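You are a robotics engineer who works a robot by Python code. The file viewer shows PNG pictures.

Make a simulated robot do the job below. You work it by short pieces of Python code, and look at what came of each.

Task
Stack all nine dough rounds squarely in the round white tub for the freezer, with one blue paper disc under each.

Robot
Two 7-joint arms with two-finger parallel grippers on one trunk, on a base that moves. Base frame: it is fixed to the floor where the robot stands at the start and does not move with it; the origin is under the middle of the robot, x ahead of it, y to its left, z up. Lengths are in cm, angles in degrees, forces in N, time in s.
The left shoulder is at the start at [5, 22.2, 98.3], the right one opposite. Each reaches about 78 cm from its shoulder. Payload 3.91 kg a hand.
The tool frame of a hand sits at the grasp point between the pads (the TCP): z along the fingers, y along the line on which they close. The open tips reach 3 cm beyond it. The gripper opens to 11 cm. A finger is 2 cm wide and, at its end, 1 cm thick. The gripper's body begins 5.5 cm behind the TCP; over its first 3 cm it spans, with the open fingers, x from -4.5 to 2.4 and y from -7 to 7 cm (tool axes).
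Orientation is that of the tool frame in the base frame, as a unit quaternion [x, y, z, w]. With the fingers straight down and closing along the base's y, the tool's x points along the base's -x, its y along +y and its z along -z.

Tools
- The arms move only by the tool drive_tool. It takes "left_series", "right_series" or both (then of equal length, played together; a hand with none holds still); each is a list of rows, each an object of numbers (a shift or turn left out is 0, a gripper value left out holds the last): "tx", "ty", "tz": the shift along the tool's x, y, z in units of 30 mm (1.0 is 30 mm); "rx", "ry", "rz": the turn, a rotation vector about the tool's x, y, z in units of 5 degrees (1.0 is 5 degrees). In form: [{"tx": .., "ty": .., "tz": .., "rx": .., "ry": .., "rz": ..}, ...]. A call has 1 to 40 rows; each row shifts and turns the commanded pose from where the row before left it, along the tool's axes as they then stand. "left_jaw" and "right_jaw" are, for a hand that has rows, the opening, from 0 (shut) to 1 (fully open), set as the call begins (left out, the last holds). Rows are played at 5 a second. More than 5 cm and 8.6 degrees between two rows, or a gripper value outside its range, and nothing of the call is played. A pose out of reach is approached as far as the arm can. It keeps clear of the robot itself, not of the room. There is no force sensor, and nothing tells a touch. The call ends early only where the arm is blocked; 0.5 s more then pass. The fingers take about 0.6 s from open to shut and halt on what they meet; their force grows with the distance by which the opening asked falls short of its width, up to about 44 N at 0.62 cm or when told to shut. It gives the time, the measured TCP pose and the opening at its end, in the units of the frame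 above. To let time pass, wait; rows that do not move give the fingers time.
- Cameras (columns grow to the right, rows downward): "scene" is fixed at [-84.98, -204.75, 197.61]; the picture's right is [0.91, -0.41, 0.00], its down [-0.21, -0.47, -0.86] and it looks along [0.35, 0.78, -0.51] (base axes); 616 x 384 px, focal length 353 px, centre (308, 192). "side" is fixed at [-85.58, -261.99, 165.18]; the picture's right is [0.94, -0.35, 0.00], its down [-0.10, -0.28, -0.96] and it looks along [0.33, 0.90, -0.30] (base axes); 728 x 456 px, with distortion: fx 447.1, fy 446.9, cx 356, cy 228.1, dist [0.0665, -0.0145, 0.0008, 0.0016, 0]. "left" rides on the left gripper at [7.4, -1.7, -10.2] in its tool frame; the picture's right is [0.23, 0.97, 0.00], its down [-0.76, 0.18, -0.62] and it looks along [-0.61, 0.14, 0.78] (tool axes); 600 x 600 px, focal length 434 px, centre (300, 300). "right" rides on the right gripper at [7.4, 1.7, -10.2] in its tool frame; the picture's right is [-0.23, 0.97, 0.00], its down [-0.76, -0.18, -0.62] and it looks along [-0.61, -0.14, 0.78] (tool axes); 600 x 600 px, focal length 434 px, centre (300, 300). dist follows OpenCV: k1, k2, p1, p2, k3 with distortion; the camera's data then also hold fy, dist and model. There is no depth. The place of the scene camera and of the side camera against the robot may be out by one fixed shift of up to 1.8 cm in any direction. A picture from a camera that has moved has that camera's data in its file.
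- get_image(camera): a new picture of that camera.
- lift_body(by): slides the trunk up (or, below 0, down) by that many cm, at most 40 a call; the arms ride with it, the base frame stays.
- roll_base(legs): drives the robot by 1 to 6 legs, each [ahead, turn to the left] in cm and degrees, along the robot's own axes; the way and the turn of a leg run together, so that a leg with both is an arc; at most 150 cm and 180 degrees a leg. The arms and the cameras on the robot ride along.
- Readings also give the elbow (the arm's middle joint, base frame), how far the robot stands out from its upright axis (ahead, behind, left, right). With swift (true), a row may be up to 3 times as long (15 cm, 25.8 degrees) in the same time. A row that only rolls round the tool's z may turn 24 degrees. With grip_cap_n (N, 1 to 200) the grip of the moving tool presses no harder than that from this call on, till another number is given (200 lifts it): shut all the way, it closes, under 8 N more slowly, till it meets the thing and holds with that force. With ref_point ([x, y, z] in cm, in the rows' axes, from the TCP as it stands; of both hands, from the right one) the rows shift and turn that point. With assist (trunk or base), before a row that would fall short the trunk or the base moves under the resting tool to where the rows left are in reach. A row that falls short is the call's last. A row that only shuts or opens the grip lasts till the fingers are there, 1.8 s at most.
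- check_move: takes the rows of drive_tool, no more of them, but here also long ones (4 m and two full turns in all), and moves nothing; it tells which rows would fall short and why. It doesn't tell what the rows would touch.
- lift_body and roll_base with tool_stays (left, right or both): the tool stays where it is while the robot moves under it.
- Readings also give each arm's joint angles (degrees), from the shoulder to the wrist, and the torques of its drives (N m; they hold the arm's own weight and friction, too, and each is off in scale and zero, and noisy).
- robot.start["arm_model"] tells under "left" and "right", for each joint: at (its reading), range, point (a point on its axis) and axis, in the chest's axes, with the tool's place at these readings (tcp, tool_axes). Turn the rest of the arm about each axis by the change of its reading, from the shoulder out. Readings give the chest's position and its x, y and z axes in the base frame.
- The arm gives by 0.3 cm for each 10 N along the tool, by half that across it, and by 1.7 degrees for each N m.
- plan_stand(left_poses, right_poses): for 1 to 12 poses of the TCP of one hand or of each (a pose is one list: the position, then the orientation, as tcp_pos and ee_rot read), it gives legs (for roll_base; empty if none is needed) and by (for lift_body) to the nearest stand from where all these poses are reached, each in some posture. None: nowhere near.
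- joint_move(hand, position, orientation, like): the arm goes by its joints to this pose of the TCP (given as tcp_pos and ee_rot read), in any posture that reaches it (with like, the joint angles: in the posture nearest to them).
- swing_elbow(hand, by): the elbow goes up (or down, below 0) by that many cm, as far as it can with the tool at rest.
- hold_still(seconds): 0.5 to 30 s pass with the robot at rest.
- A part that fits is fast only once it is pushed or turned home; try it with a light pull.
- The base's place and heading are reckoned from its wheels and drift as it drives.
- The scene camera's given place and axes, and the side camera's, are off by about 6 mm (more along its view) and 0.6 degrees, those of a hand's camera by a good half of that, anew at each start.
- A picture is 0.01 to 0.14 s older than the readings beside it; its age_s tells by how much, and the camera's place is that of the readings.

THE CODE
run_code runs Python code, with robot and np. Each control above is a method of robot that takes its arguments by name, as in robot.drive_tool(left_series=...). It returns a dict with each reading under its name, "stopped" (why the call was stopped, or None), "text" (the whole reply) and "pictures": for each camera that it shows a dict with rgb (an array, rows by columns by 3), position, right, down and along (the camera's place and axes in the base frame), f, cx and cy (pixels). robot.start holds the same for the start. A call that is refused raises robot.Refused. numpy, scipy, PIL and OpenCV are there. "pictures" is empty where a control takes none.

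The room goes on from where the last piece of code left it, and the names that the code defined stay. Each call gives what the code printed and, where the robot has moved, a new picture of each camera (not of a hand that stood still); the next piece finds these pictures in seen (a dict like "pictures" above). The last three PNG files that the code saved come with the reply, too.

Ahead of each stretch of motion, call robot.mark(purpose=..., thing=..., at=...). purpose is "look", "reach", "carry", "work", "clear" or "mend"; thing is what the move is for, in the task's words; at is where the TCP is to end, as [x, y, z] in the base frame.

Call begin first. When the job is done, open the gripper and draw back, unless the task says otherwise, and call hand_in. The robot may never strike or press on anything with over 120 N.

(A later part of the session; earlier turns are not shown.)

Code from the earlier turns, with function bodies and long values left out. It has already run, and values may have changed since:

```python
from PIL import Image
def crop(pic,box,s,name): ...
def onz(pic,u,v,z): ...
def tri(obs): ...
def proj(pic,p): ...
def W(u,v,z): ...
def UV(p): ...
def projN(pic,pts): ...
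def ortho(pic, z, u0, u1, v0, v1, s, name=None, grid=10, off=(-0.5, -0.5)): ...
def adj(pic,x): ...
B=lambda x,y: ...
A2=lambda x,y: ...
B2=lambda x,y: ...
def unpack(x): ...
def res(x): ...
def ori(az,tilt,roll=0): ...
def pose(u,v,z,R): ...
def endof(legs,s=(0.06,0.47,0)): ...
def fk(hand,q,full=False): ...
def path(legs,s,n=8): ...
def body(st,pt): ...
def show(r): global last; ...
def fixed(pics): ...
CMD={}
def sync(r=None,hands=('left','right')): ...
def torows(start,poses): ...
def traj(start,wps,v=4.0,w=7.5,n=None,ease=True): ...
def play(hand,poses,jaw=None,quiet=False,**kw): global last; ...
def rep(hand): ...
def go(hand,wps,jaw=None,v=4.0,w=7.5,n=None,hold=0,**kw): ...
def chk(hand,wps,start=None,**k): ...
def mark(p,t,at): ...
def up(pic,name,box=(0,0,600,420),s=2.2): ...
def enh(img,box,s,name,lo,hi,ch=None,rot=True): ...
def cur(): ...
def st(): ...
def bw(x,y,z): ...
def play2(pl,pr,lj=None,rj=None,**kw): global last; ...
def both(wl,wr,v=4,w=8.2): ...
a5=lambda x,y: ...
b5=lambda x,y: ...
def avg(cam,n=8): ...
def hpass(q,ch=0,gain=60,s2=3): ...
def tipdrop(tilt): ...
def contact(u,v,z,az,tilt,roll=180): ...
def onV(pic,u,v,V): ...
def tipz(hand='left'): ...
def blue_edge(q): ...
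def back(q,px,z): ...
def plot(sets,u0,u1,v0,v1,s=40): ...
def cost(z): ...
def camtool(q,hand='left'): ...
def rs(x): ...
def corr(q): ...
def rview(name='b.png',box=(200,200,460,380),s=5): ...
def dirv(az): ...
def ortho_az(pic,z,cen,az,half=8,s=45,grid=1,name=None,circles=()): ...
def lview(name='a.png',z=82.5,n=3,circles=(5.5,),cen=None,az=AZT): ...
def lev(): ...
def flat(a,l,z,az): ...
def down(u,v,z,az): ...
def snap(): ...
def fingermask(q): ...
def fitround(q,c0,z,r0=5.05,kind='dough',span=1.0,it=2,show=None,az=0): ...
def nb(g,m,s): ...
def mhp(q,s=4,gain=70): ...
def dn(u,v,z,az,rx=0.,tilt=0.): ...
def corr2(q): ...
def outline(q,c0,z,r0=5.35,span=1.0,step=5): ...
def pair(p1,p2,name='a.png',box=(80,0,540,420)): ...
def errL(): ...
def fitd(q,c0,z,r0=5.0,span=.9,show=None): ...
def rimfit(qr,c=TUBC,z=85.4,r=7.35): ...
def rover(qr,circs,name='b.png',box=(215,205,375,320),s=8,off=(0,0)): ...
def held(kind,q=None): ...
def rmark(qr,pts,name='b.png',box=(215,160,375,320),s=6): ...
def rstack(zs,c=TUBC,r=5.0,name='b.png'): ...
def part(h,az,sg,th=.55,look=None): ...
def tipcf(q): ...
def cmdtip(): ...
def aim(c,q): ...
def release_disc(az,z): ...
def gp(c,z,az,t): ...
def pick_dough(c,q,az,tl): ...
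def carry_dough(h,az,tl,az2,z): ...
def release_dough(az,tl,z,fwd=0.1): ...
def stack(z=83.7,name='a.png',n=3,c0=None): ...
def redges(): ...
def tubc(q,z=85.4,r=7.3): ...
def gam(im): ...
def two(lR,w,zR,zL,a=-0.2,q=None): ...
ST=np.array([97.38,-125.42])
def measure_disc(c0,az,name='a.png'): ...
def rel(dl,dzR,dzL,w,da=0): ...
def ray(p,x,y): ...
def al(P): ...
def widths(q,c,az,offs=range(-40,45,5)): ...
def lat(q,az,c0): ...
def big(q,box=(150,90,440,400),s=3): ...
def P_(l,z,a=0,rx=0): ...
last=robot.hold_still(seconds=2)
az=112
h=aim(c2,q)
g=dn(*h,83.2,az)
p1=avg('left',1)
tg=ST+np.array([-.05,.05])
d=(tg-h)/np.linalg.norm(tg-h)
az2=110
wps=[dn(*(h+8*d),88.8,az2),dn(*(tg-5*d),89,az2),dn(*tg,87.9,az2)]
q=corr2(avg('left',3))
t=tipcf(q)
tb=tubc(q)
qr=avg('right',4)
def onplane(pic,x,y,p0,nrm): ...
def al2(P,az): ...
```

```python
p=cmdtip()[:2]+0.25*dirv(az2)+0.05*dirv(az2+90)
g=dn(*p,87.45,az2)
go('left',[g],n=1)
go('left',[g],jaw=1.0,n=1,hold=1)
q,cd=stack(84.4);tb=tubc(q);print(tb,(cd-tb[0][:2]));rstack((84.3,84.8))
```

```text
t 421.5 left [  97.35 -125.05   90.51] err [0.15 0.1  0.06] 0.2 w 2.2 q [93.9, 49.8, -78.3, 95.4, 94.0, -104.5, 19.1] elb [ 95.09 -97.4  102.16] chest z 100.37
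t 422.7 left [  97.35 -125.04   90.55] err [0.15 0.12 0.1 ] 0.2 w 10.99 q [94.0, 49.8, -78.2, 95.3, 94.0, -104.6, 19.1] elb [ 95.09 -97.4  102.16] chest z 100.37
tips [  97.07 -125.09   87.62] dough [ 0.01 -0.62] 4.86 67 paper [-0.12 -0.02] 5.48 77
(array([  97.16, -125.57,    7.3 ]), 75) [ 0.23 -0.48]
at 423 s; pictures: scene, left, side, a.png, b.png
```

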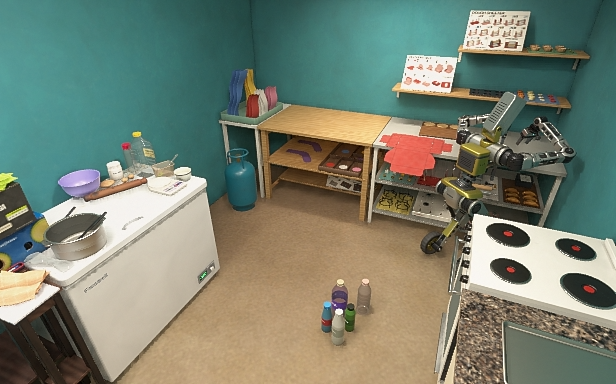

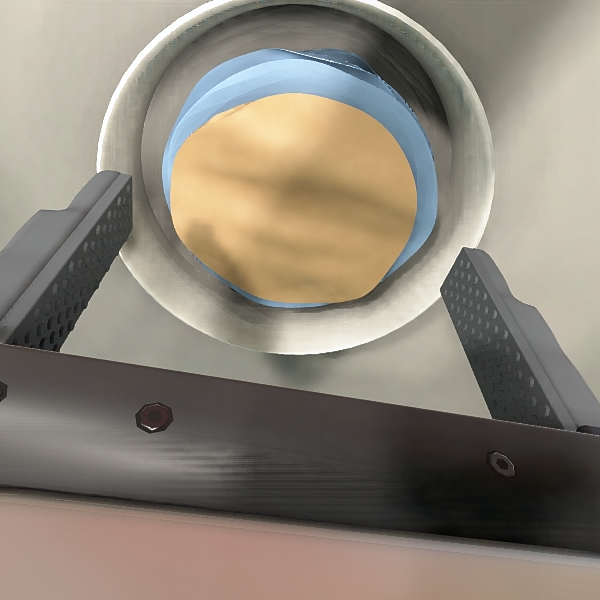

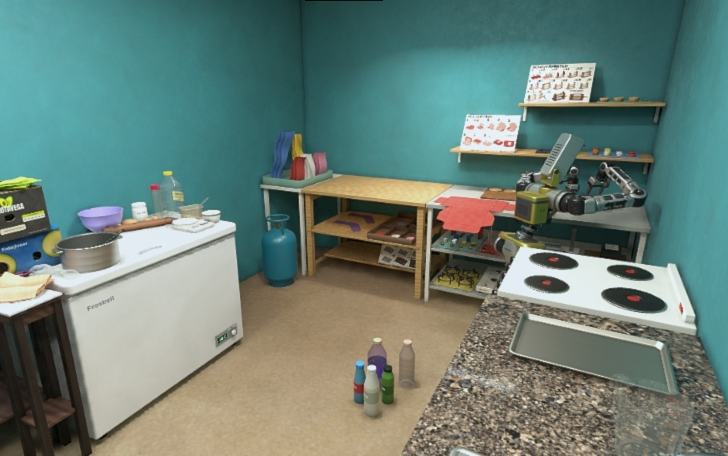

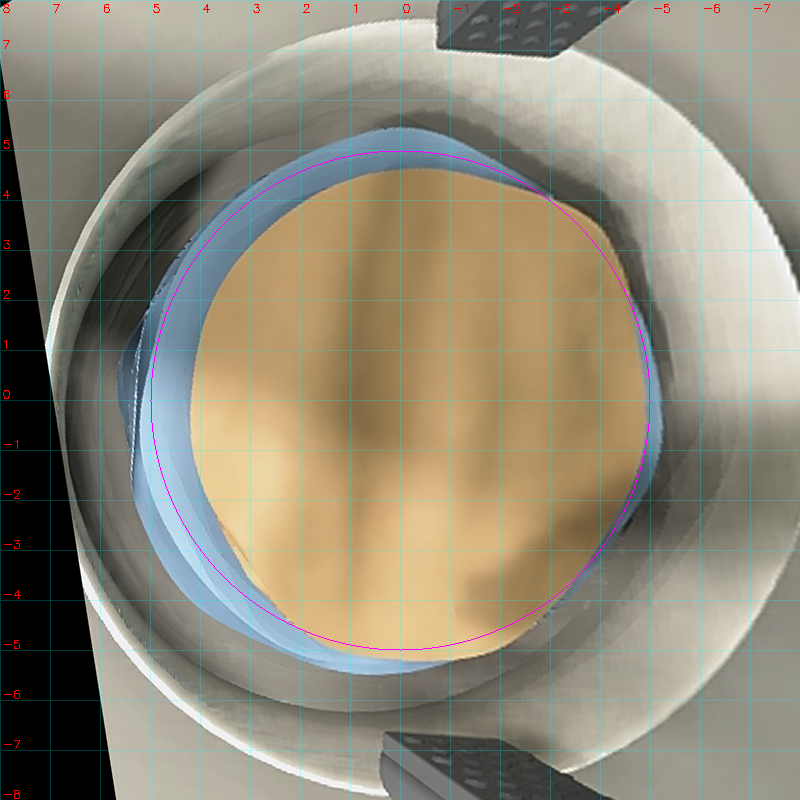

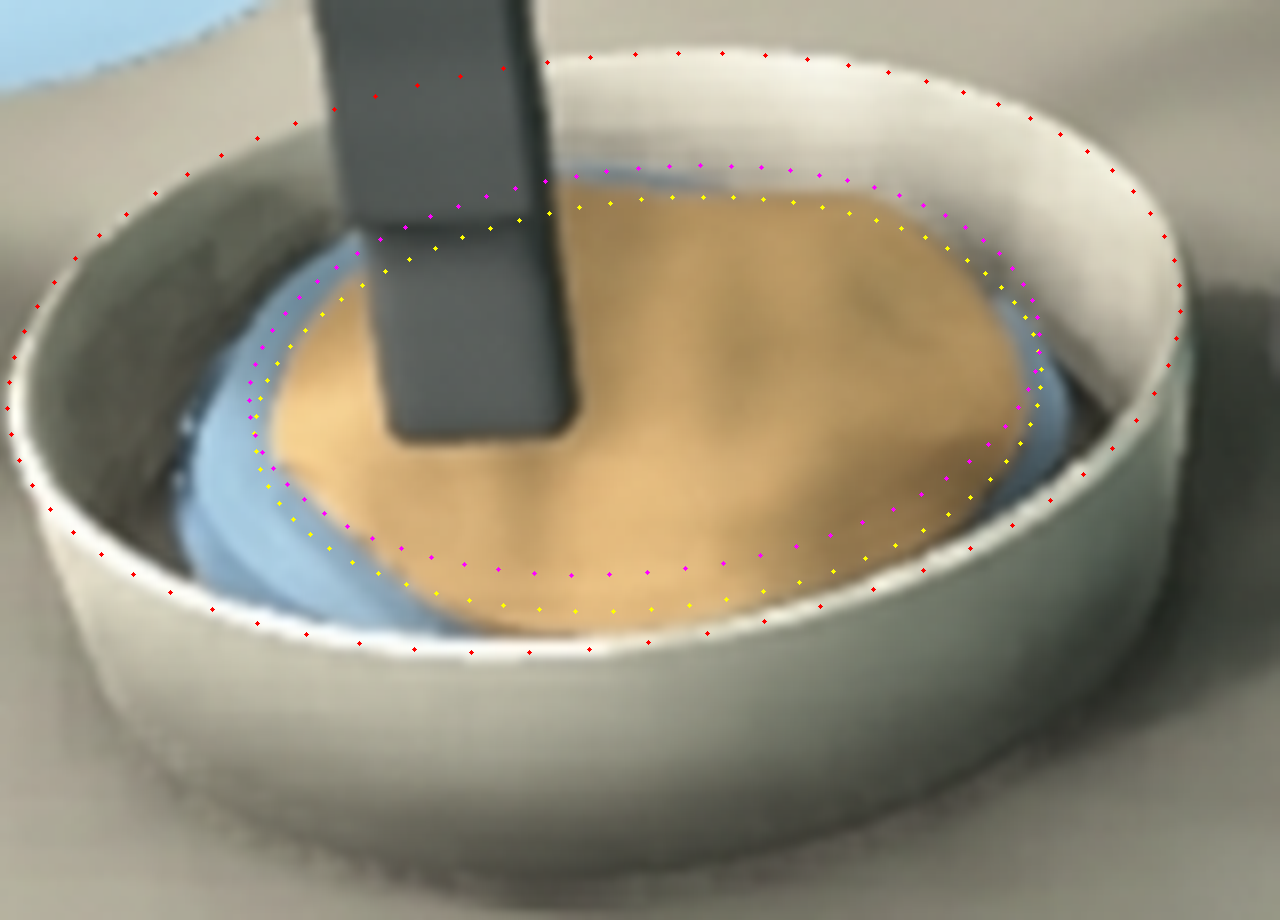

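```python
h0=np.array([115.6,-106.9])
mark('reach','blue paper disc',dn(*h0,81.7,90)[0])
go('left',[dn(102,-121,87.8,104),dn(112,-110,86.5,93),dn(*h0,84.2,90)],jaw=0.3)
q=corr2(avg('left',24));print(tipcf(q))
im=ortho(mhp(q,3),82.1,104,124,-114,-99,50,grid=1);Image.fromarray(im).save('a.png')
```

```text
t 424.7 left [ 115.63 -106.93   87.32] err [ 0.03 -0.03  0.12] 0.3 w 3.27 q [89.2, 65.7, -77.1, 65.4, 84.8, -101.1, -47.7] elb [ 93.19 -89.18 100.95] chest z 100.81
[ 115.42 -106.83   84.4 ]
at 425 s; pictures: scene, left, side, a.png
```

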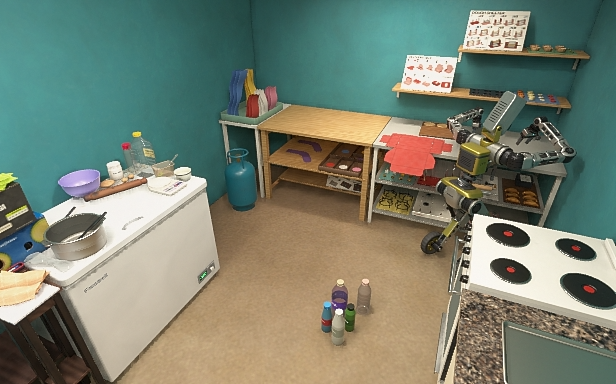

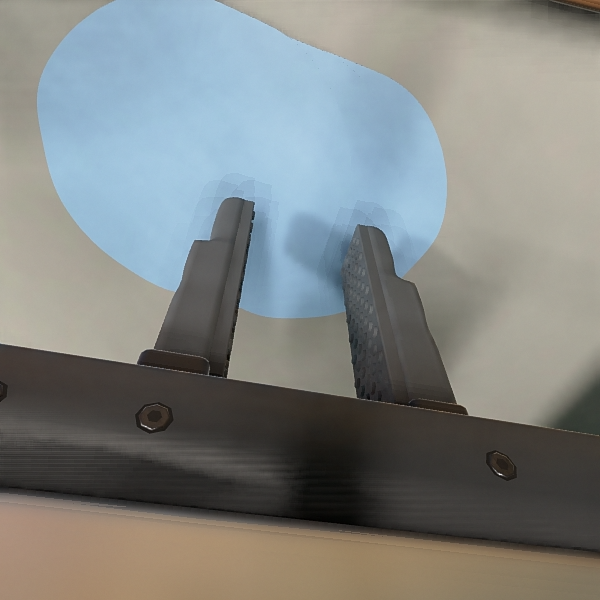

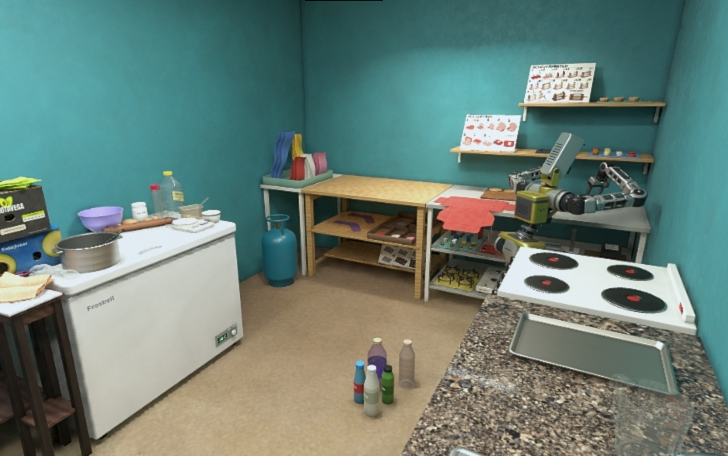

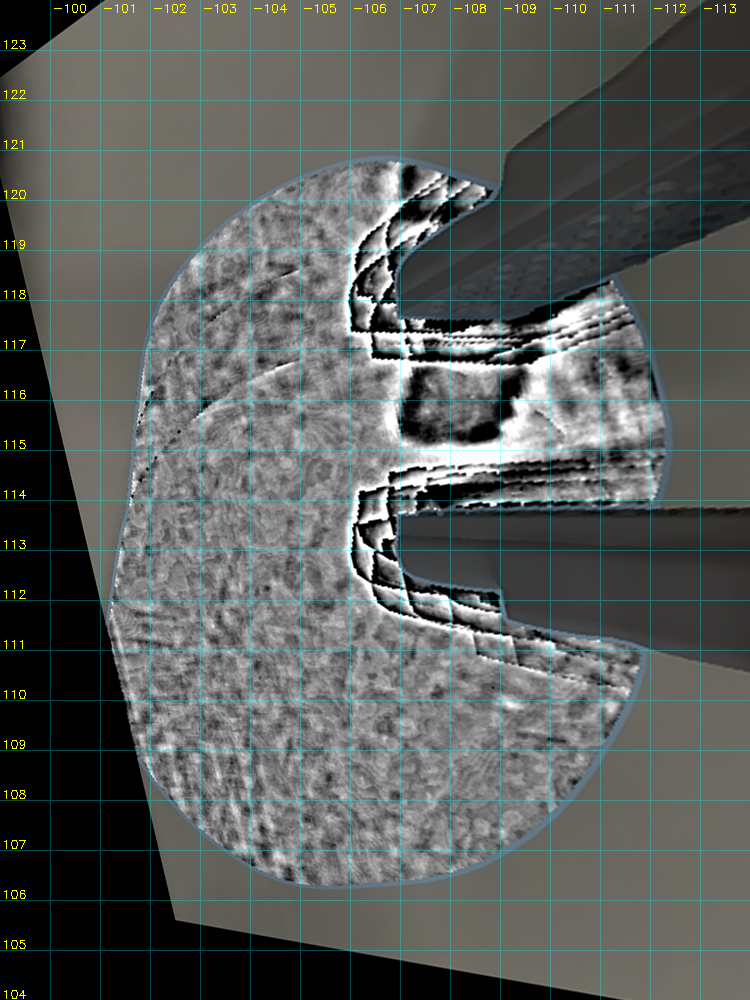

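```python
h=aim((115.85,-106.6),q);g=dn(*h,81.7,90,0.45)
mark('work','blue paper disc',dn(h[0]-4.5,h[1]-1,81.7,90)[0])
go('left',[dn(*h,82.8,90,.45),g],v=1.3);print('lev',lev())
q1=corr2(avg('left',2));print(tipcf(q1))
go('left',[dn(h[0]-4.5,h[1]-1,81.7,90,0.42)],jaw=1.0,v=1.5)
q=corr2(avg('left',16));print(tipcf(q),lev())
Image.fromarray(np.hstack([ortho(q,82.1,99,123,-115,-100,40,grid=1),ortho(mhp(q,3),82.1,99,123,-115,-100,40,grid=1)])).save('a.png')
```

```text
t 425.4 left [ 116.08 -106.66   85.08] err [0.02 0.01 0.38] 0.3 w 3.27 q [86.3, 65.7, -77.1, 64.3, 85.0, -98.0, -48.9] elb [ 93.21 -89.27 100.11] chest z 100.82
lev -0.27
[ 115.83 -106.62   82.14]
t 426.8 left [ 111.46 -107.65   85.08] err [-0.09  0.02  0.38] 0.6 w 10.97 q [84.2, 71.4, -76.0, 80.3, 86.9, -97.9, -38.5] elb [ 92.39 -86.71 100.19] chest z 100.81
[ 111.48 -107.67   82.24] 0.04
at 427 s; pictures: scene, left, side, a.png
```

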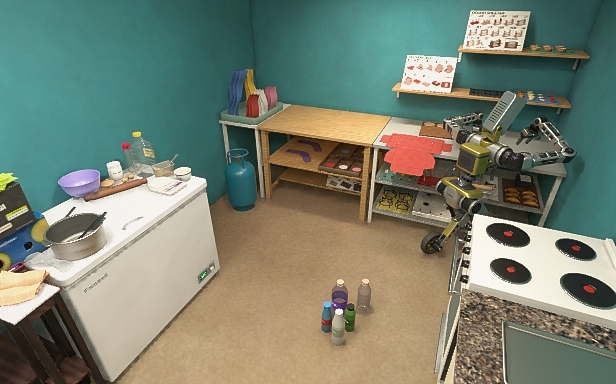

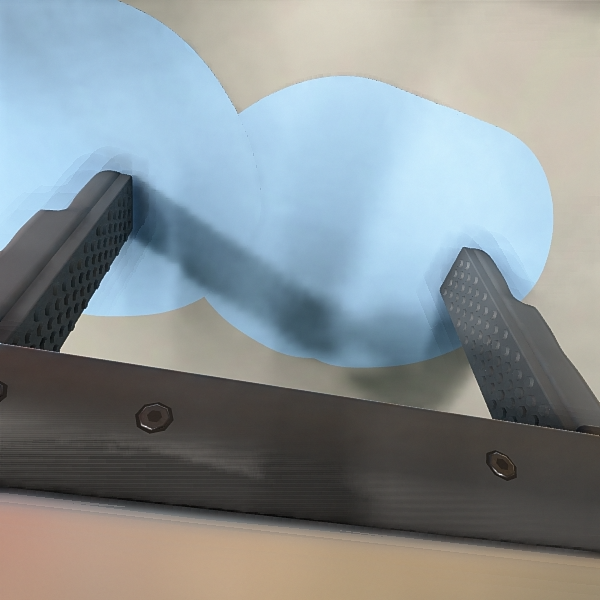

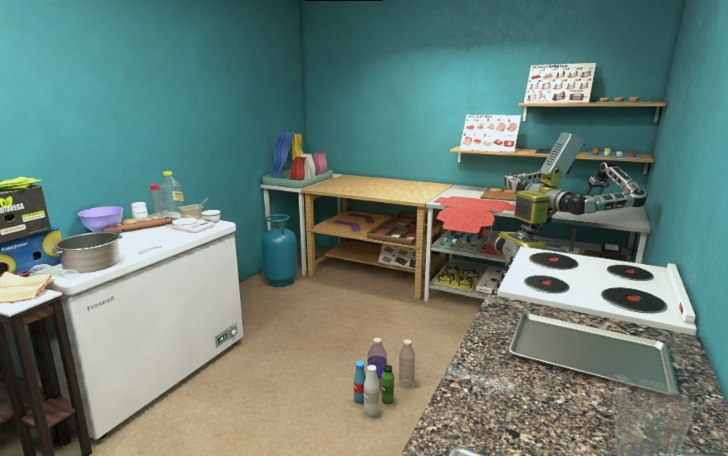

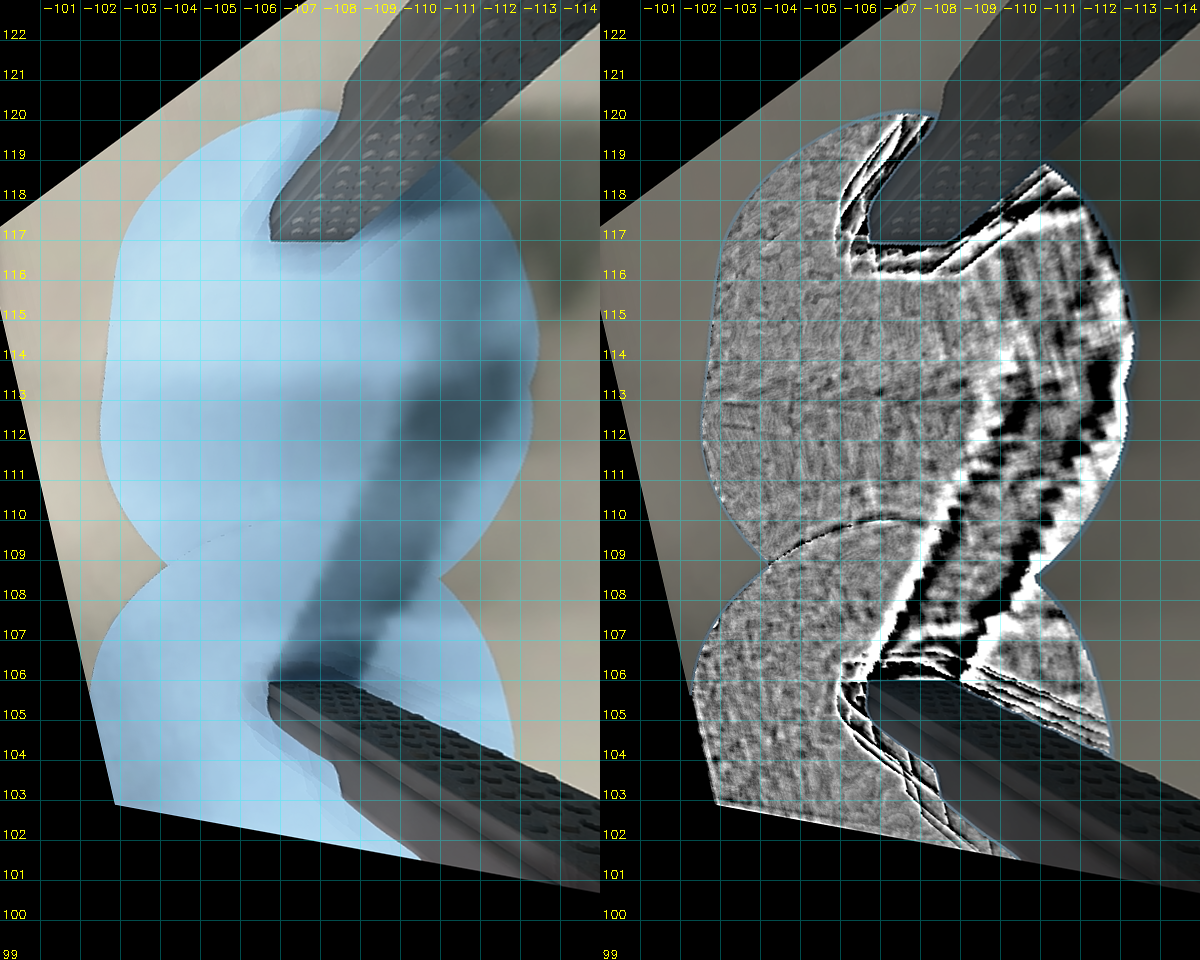

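```python
az=8;c0=np.array([104.6,-107.5])
mark('reach','blue paper disc',dn(*c0,81.9,az)[0])
go('left',[dn(h[0]-4.5,h[1]-1,83.2,89),dn(108,-107.5,85,50),dn(*c0,84.0,az)],v=3)
c,q=measure_disc(c0,az)
print([(a,float(b),float(c_)) for a,b,c_ in widths(q,c,az,range(-35,36,5))])
```

```text
t 429.7 left [ 104.58 -107.4    87.18] err [-0.02  0.1   0.18] 0.3 w 10.98 q [86.1, 79.0, -75.1, 99.6, 91.3, -101.2, -108.2] elb [ 90.26 -82.82 100.46] chest z 100.58
fit [ 104.4  -107.48] 5.4 70 width 10.86 grip at [ 104.4 -107.5] tips [ 104.57 -107.51   84.25]
[(-27, 10.81, 0.04), (-22, 10.85, -0.0), (-17, 10.86, -0.04), (-12, 10.84, -0.08), (-7, 10.8, -0.11), (-2, 10.83, -0.08), (3, 10.86, -0.04), (8, 10.86, -0.01), (13, 10.82, 0.04), (18, 10.8, 0.05), (23, 10.8, 0.05), (28, 10.81, 0.04), (33, 10.79, 0.03), (38, 10.79, 0.03), (43, 10.8, 0.03)]
at 430 s; pictures: scene, left, side, a.png
```

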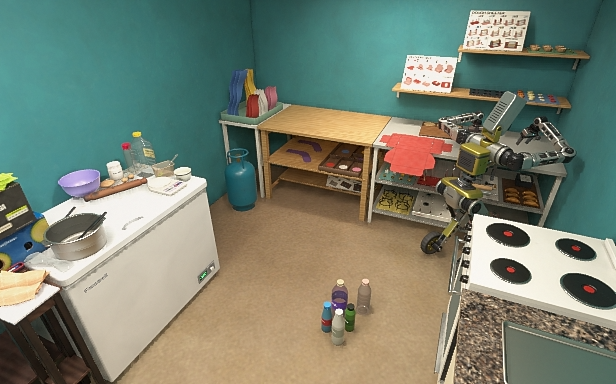

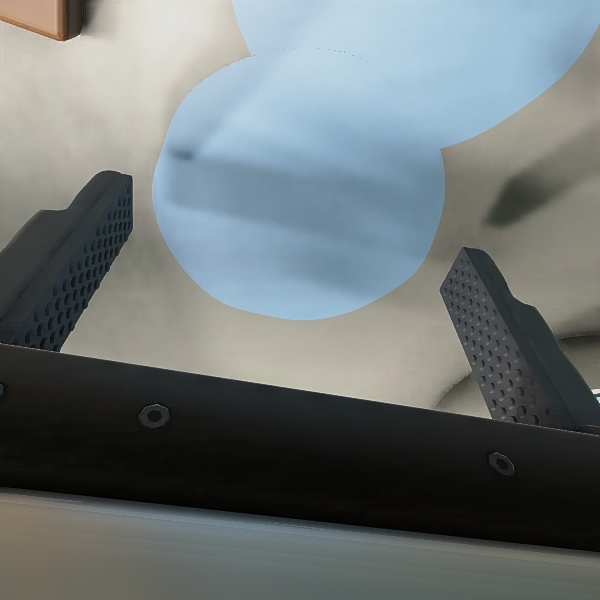

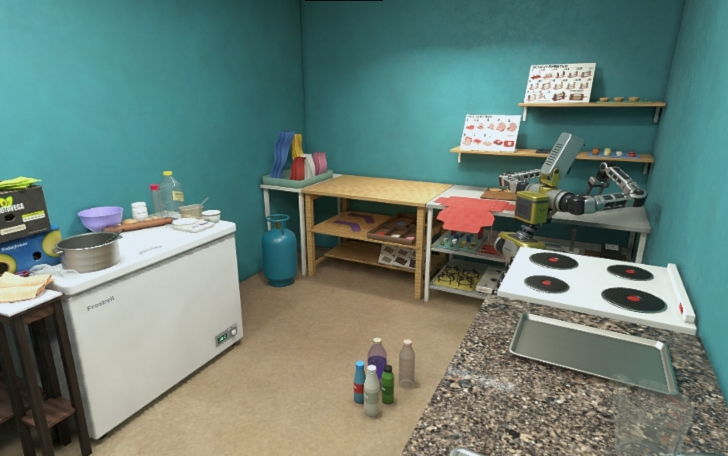

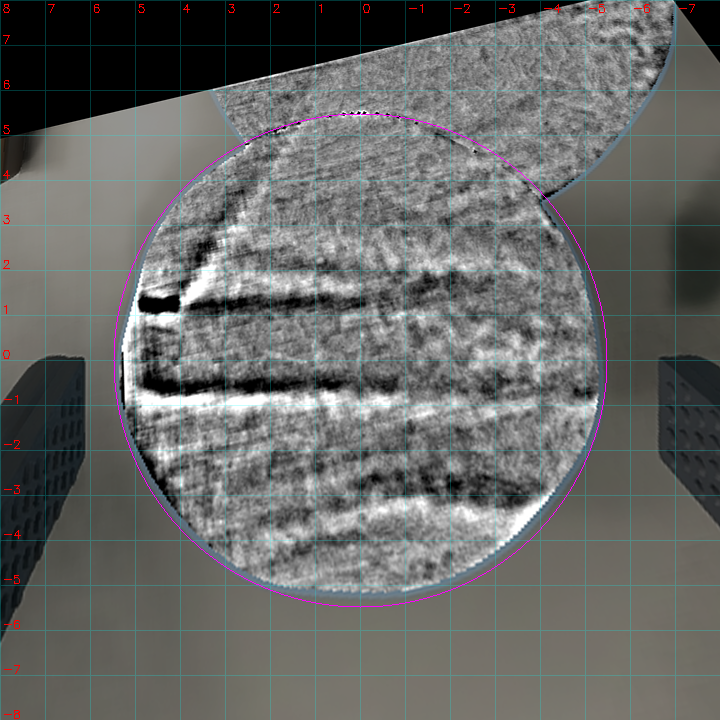

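```python
az=21;Ld=dirv(az+90);Ad=dirv(az)
c=c+0.05*Ld+0.08*Ad;h=aim(c,q)
go('left',[dn(*h,82.5,az)],n=3)
q=corr2(avg('left',4));t=tipcf(q);lo=lat(q,az,t[:2]);print(t,lo,errL())
off=(lo[0]+lo[1])/2-0.03
e_now=UV(np.array(last['left_tcp_pos']))[:2]-UV(CMD['left'][0])[:2]
h=h+(off+0.7*(e_now@Ld))*Ld;g=dn(*h,81.88,az);print(off,e_now@Ld)
go('left',[g],n=2)
p1=avg('left',1)
go('left',[g],jaw=0.65,n=1,quiet=True)
p2=avg('left',1);pair(p1,p2)
```

```text
t 430.7 left [ 104.45 -107.45   85.54] err [-0.04 -0.03  0.04] 0.2 w 10.98 q [83.9, 79.7, -75.6, 100.5, 90.7, -98.6, -95.1] elb [ 90.37 -82.72 100.45] chest z 100.58
[ 104.36 -107.4    82.72] (np.float64(5.342668010936962), np.float64(-5.3491851690866765)) [-0.04 -0.03  0.04]
-0.03325857907485716 -0.014500457739595431
t 431.4 left [ 104.54 -107.47   85.18] err [ 0.03 -0.01  0.3 ] 0.3 w 10.98 q [83.3, 79.8, -75.9, 100.7, 90.5, -97.7, -95.2] elb [ 90.2  -82.61 100.33] chest z 100.59
at 433 s; pictures: scene, left, side, a.png
```

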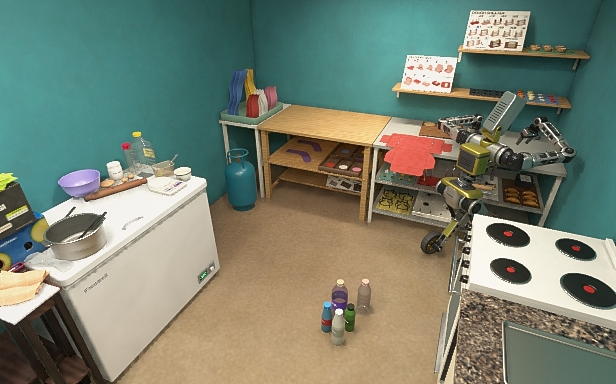

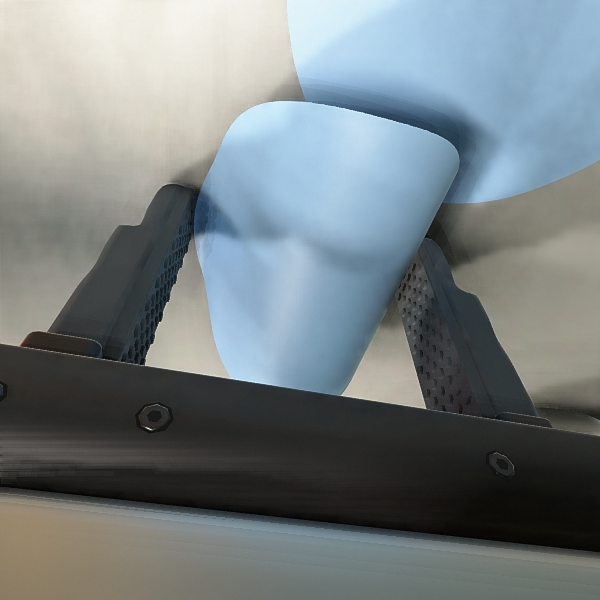

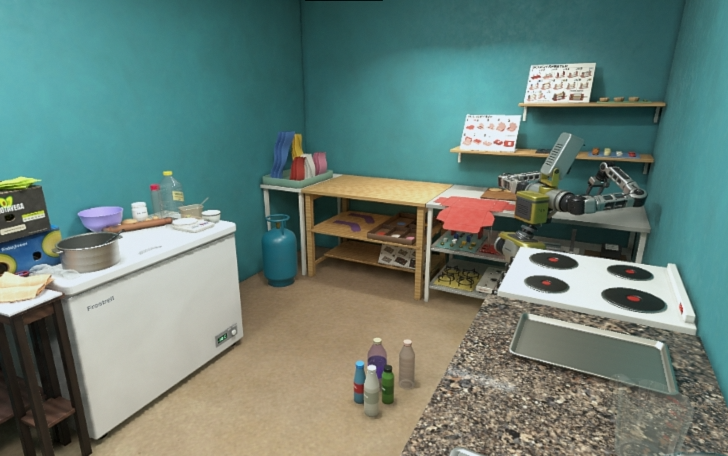

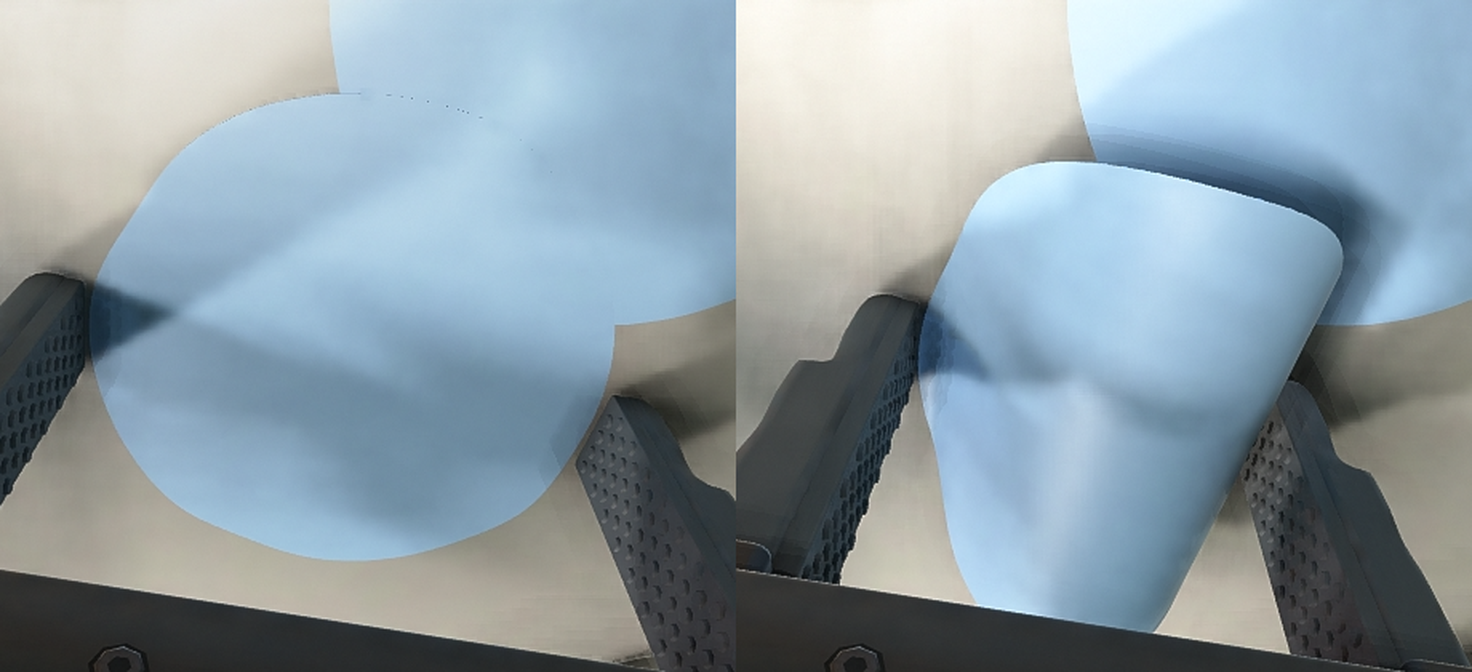

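```python
go('left',[g],jaw=0.375,n=1)
p1=avg('left',1);pair(p2,p1)
```

```text
t 433.8 left [ 104.5  -107.48   85.16] err [-0.   -0.02  0.28] 0.3 w 3.91 q [83.2, 79.7, -75.8, 100.8, 90.2, -97.9, -94.9] elb [ 90.44 -82.78 100.21] chest z 100.58
at 434 s; pictures: scene, left, side, a.png
```

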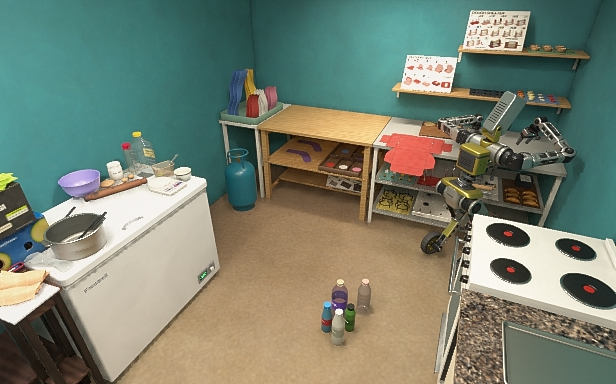

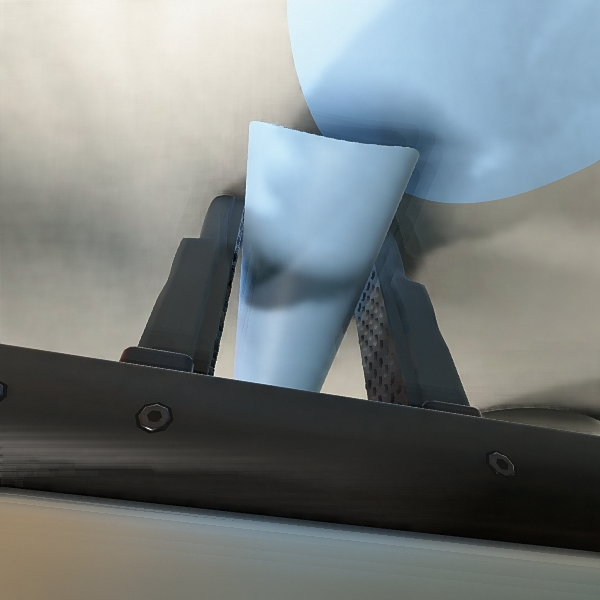

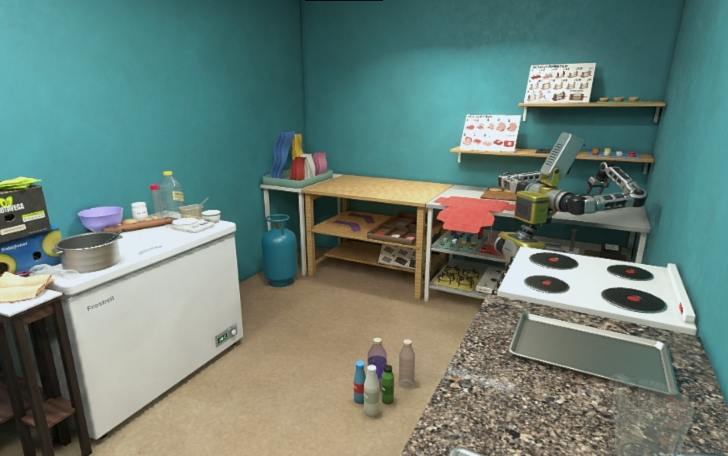

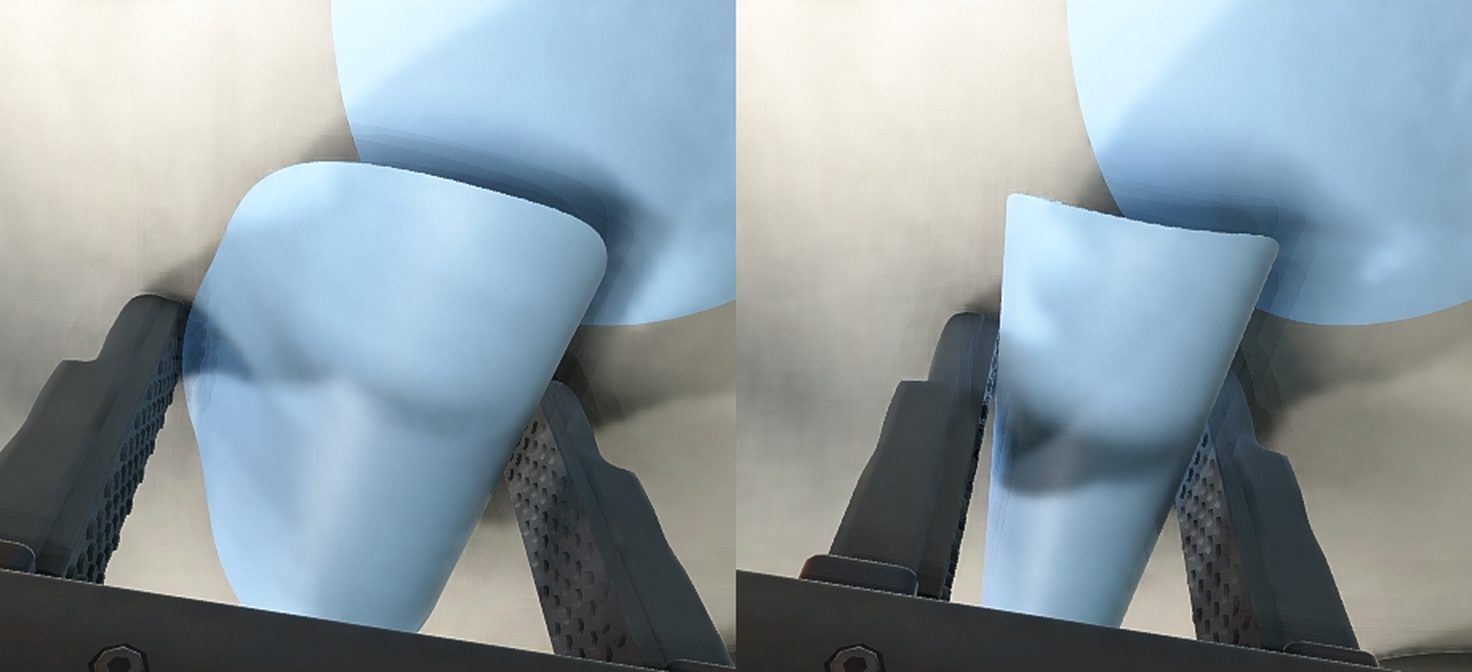

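```python
go('left',[g],jaw=0.33,n=1,quiet=True)
z=85.2;tg=ST+np.array([0.2,0.1]);d=(tg-h)/np.linalg.norm(tg-h)
mark('carry','blue paper disc',dn(*tg,z,az)[0])
go('left',[dn(*h,84.5,az),dn(*(h+3.5*d),87.5,az),dn(*(tg-3*d),87.7,az),dn(*tg,z+0.7,az)],v=2.8)
q=corr2(avg('left',2));tb=tubc(q);print(tb,tipcf(q))
ortho_az(q,90.0,tb[0][:2],az,8,45,name='a.png',circles=(5.35,))
qr=avg('right',4)
Image.fromarray(qr['rgb'][180:370,200:400]).rotate(180).resize((1200,1140),Image.LANCZOS).save('b.png')
```

```text
t 437.9 left [  97.63 -125.23   89.21] err [0.05 0.09 0.31] 0.5 w 3.55 q [91.4, 49.7, -77.8, 94.8, 92.5, -103.3, -70.3] elb [ 94.82 -97.26 101.88] chest z 100.68
(array([  97.11, -125.56,    7.32]), 54) [  97.34 -125.37   86.34]
at 438 s; pictures: scene, left, side, a.png, b.png
```

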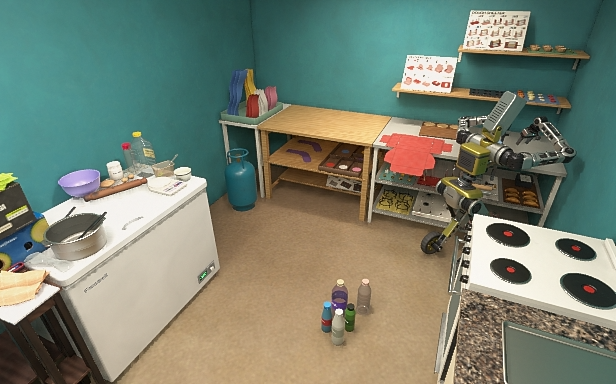

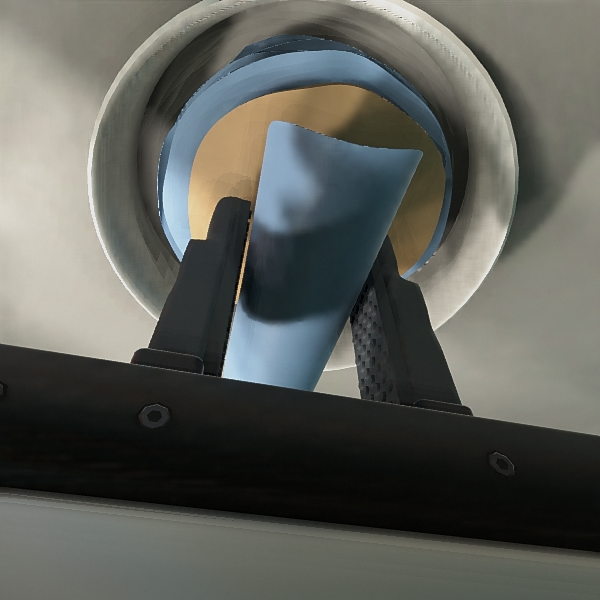

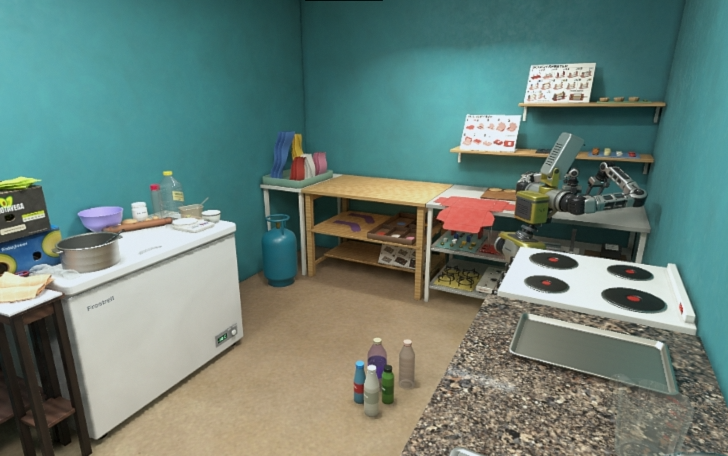

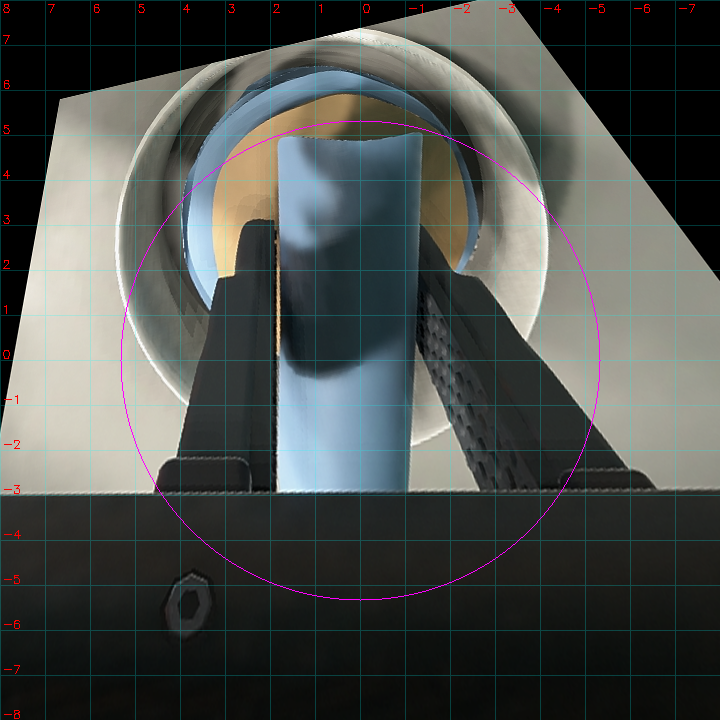

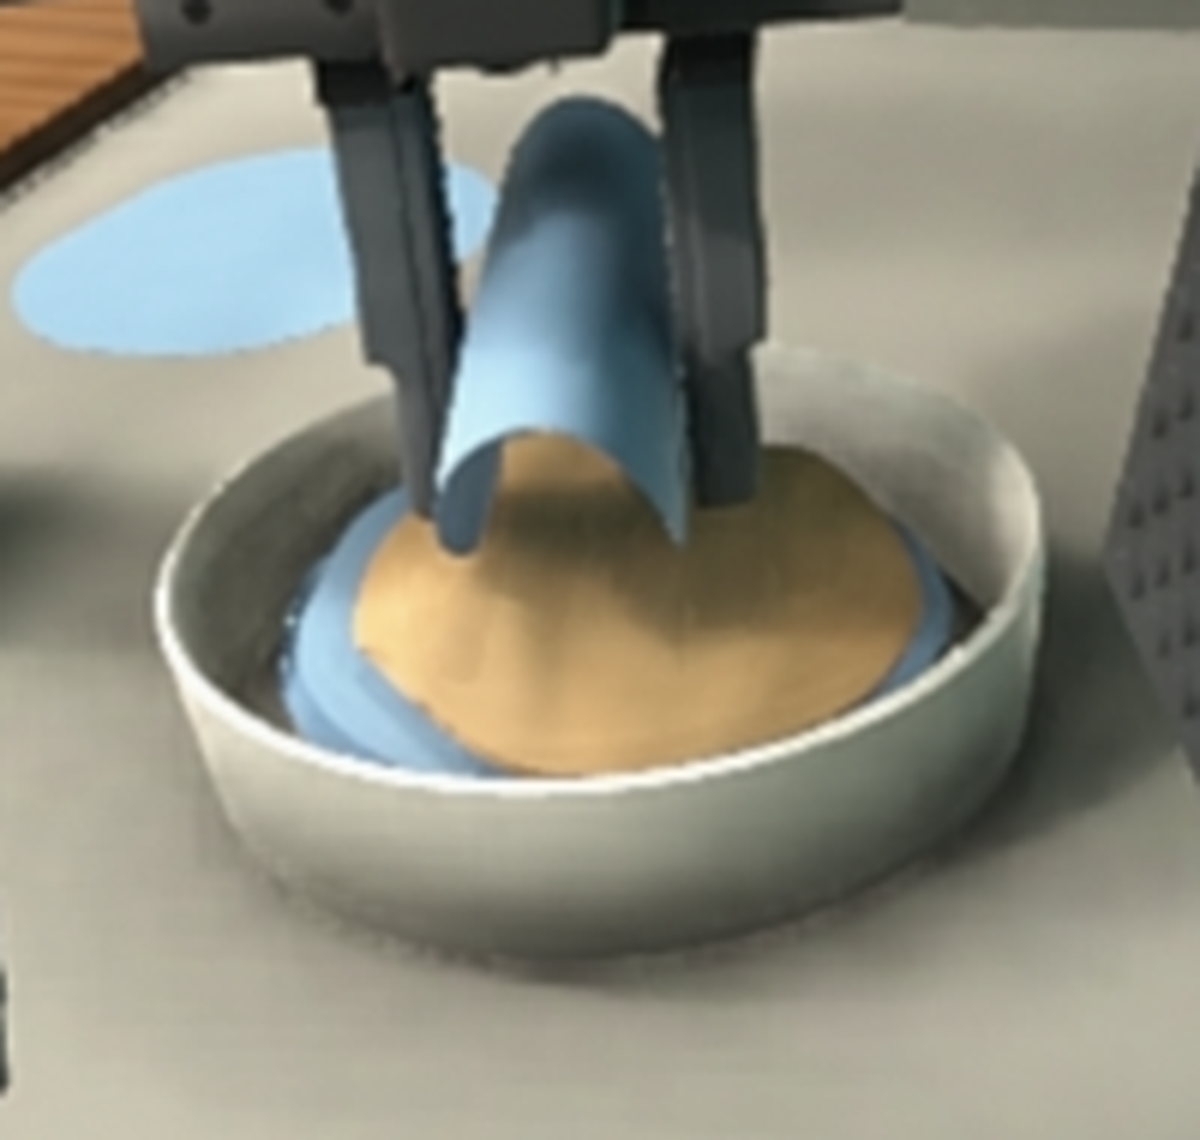

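```python
t=tipcf(q)[:2];want=tb[0][:2]+0.5*Ad-0.05*Ld
g=dn(*(cmdtip()[:2]+want-t),85.05,az)
go('left',[g],n=1,quiet=True)
go('left',[g],jaw=0.7,n=1,quiet=True)
go('left',[g],jaw=1.0,n=1)
q=corr2(avg('left',3));print(tipcf(q),tubc(q))
ortho_az(q,84.8,ST,az,8,45,name='a.png',circles=(5.35,));rstack((84.5,85.0))
```

```text
t 440.1 left [  97.77 -125.43   88.23] err [-0.07 -0.05  0.18] 0.4 w 10.99 q [90.4, 49.7, -78.1, 94.5, 91.6, -102.3, -70.8] elb [ 95.   -97.29 101.07] chest z 100.68
[  97.76 -125.41   85.48] (array([  97.22, -125.55,    7.35]), 50)
at 440 s; pictures: scene, left, side, a.png, b.png
```

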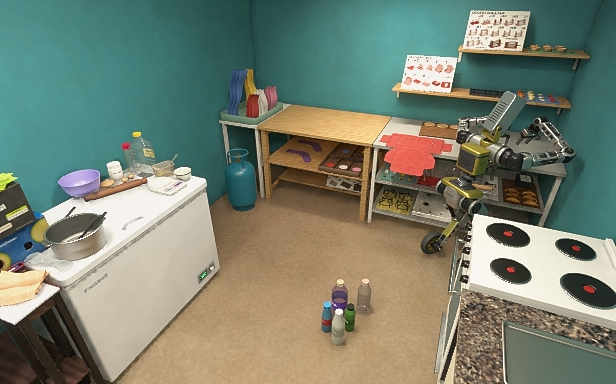

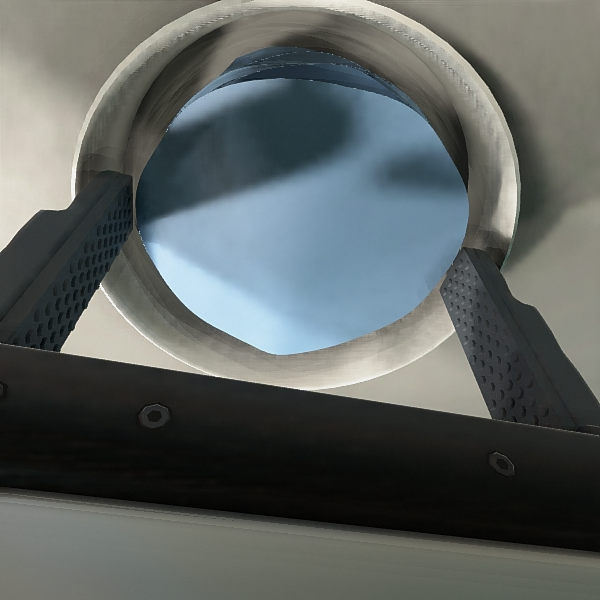

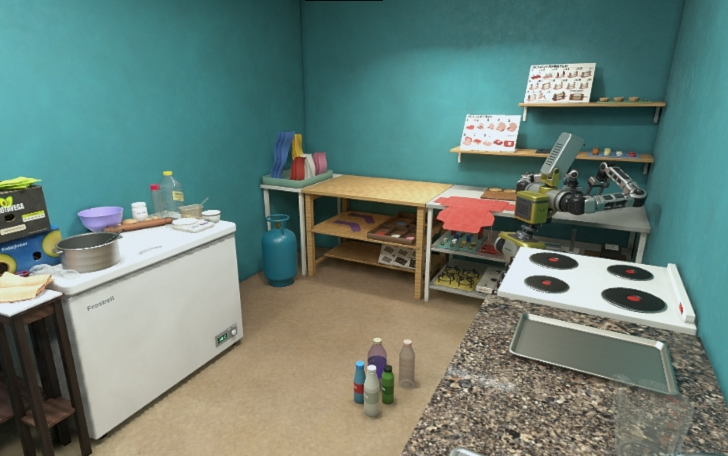

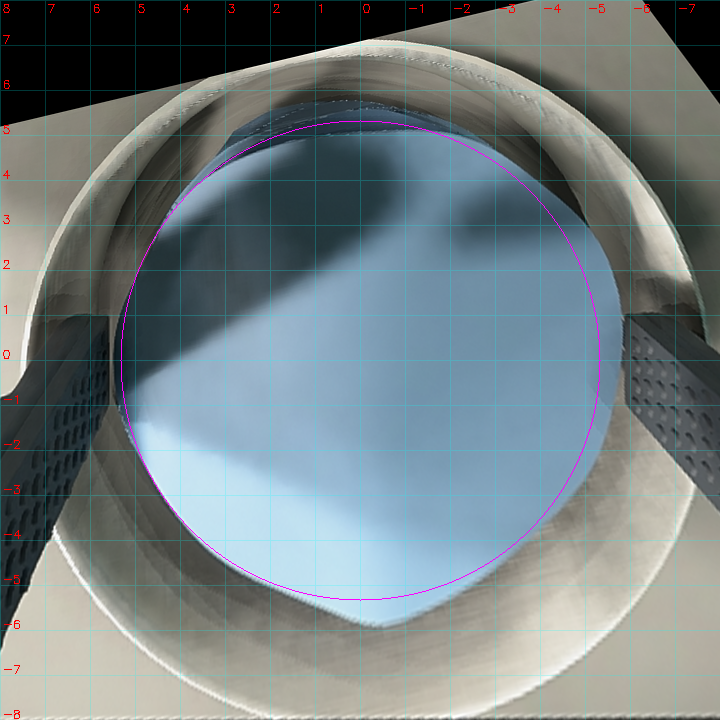

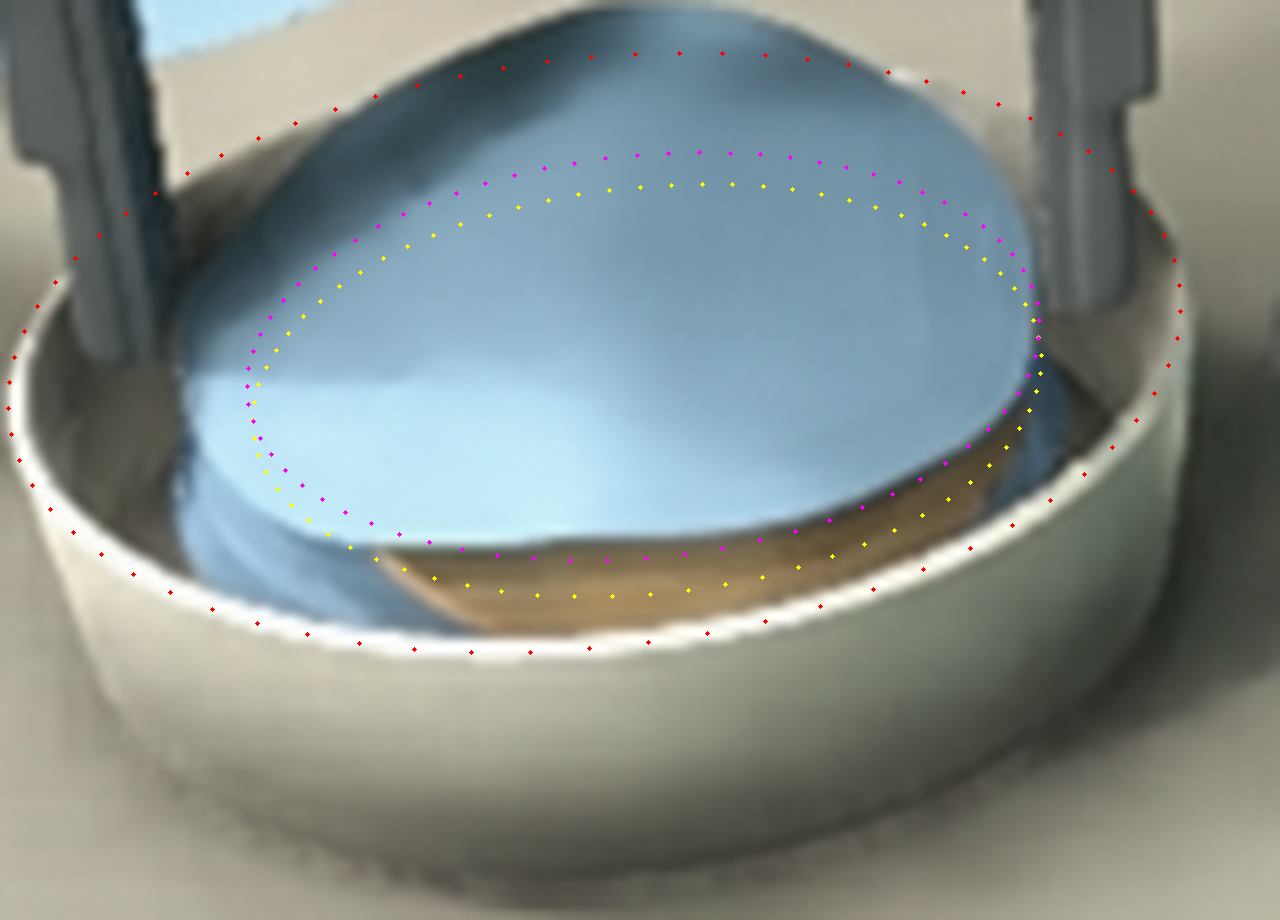

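```python
mark('clear','blue paper disc',g[0]+np.array([0,0,2.6]))
g2=(g[0]+np.array([0,0,2.6]),g[1])
go('left',[g2],n=1)
q=corr2(avg('left',3));print(tipcf(q),tubc(q))
ortho_az(q,84.8,ST,az,8,45,name='a.png',circles=(5.35,));rstack((84.5,85.0))
```

```text
t 440.9 left [  97.77 -125.42   90.87] err [-0.08 -0.05  0.22] 0.4 w 10.99 q [92.9, 48.9, -76.6, 93.2, 93.3, -105.5, -70.7] elb [ 94.39 -97.52 102.2 ] chest z 100.68
[  97.71 -125.36   87.95] (array([  97.27, -125.46,    7.3 ]), 67)
at 441 s; pictures: scene, left, side, a.png, b.png
```

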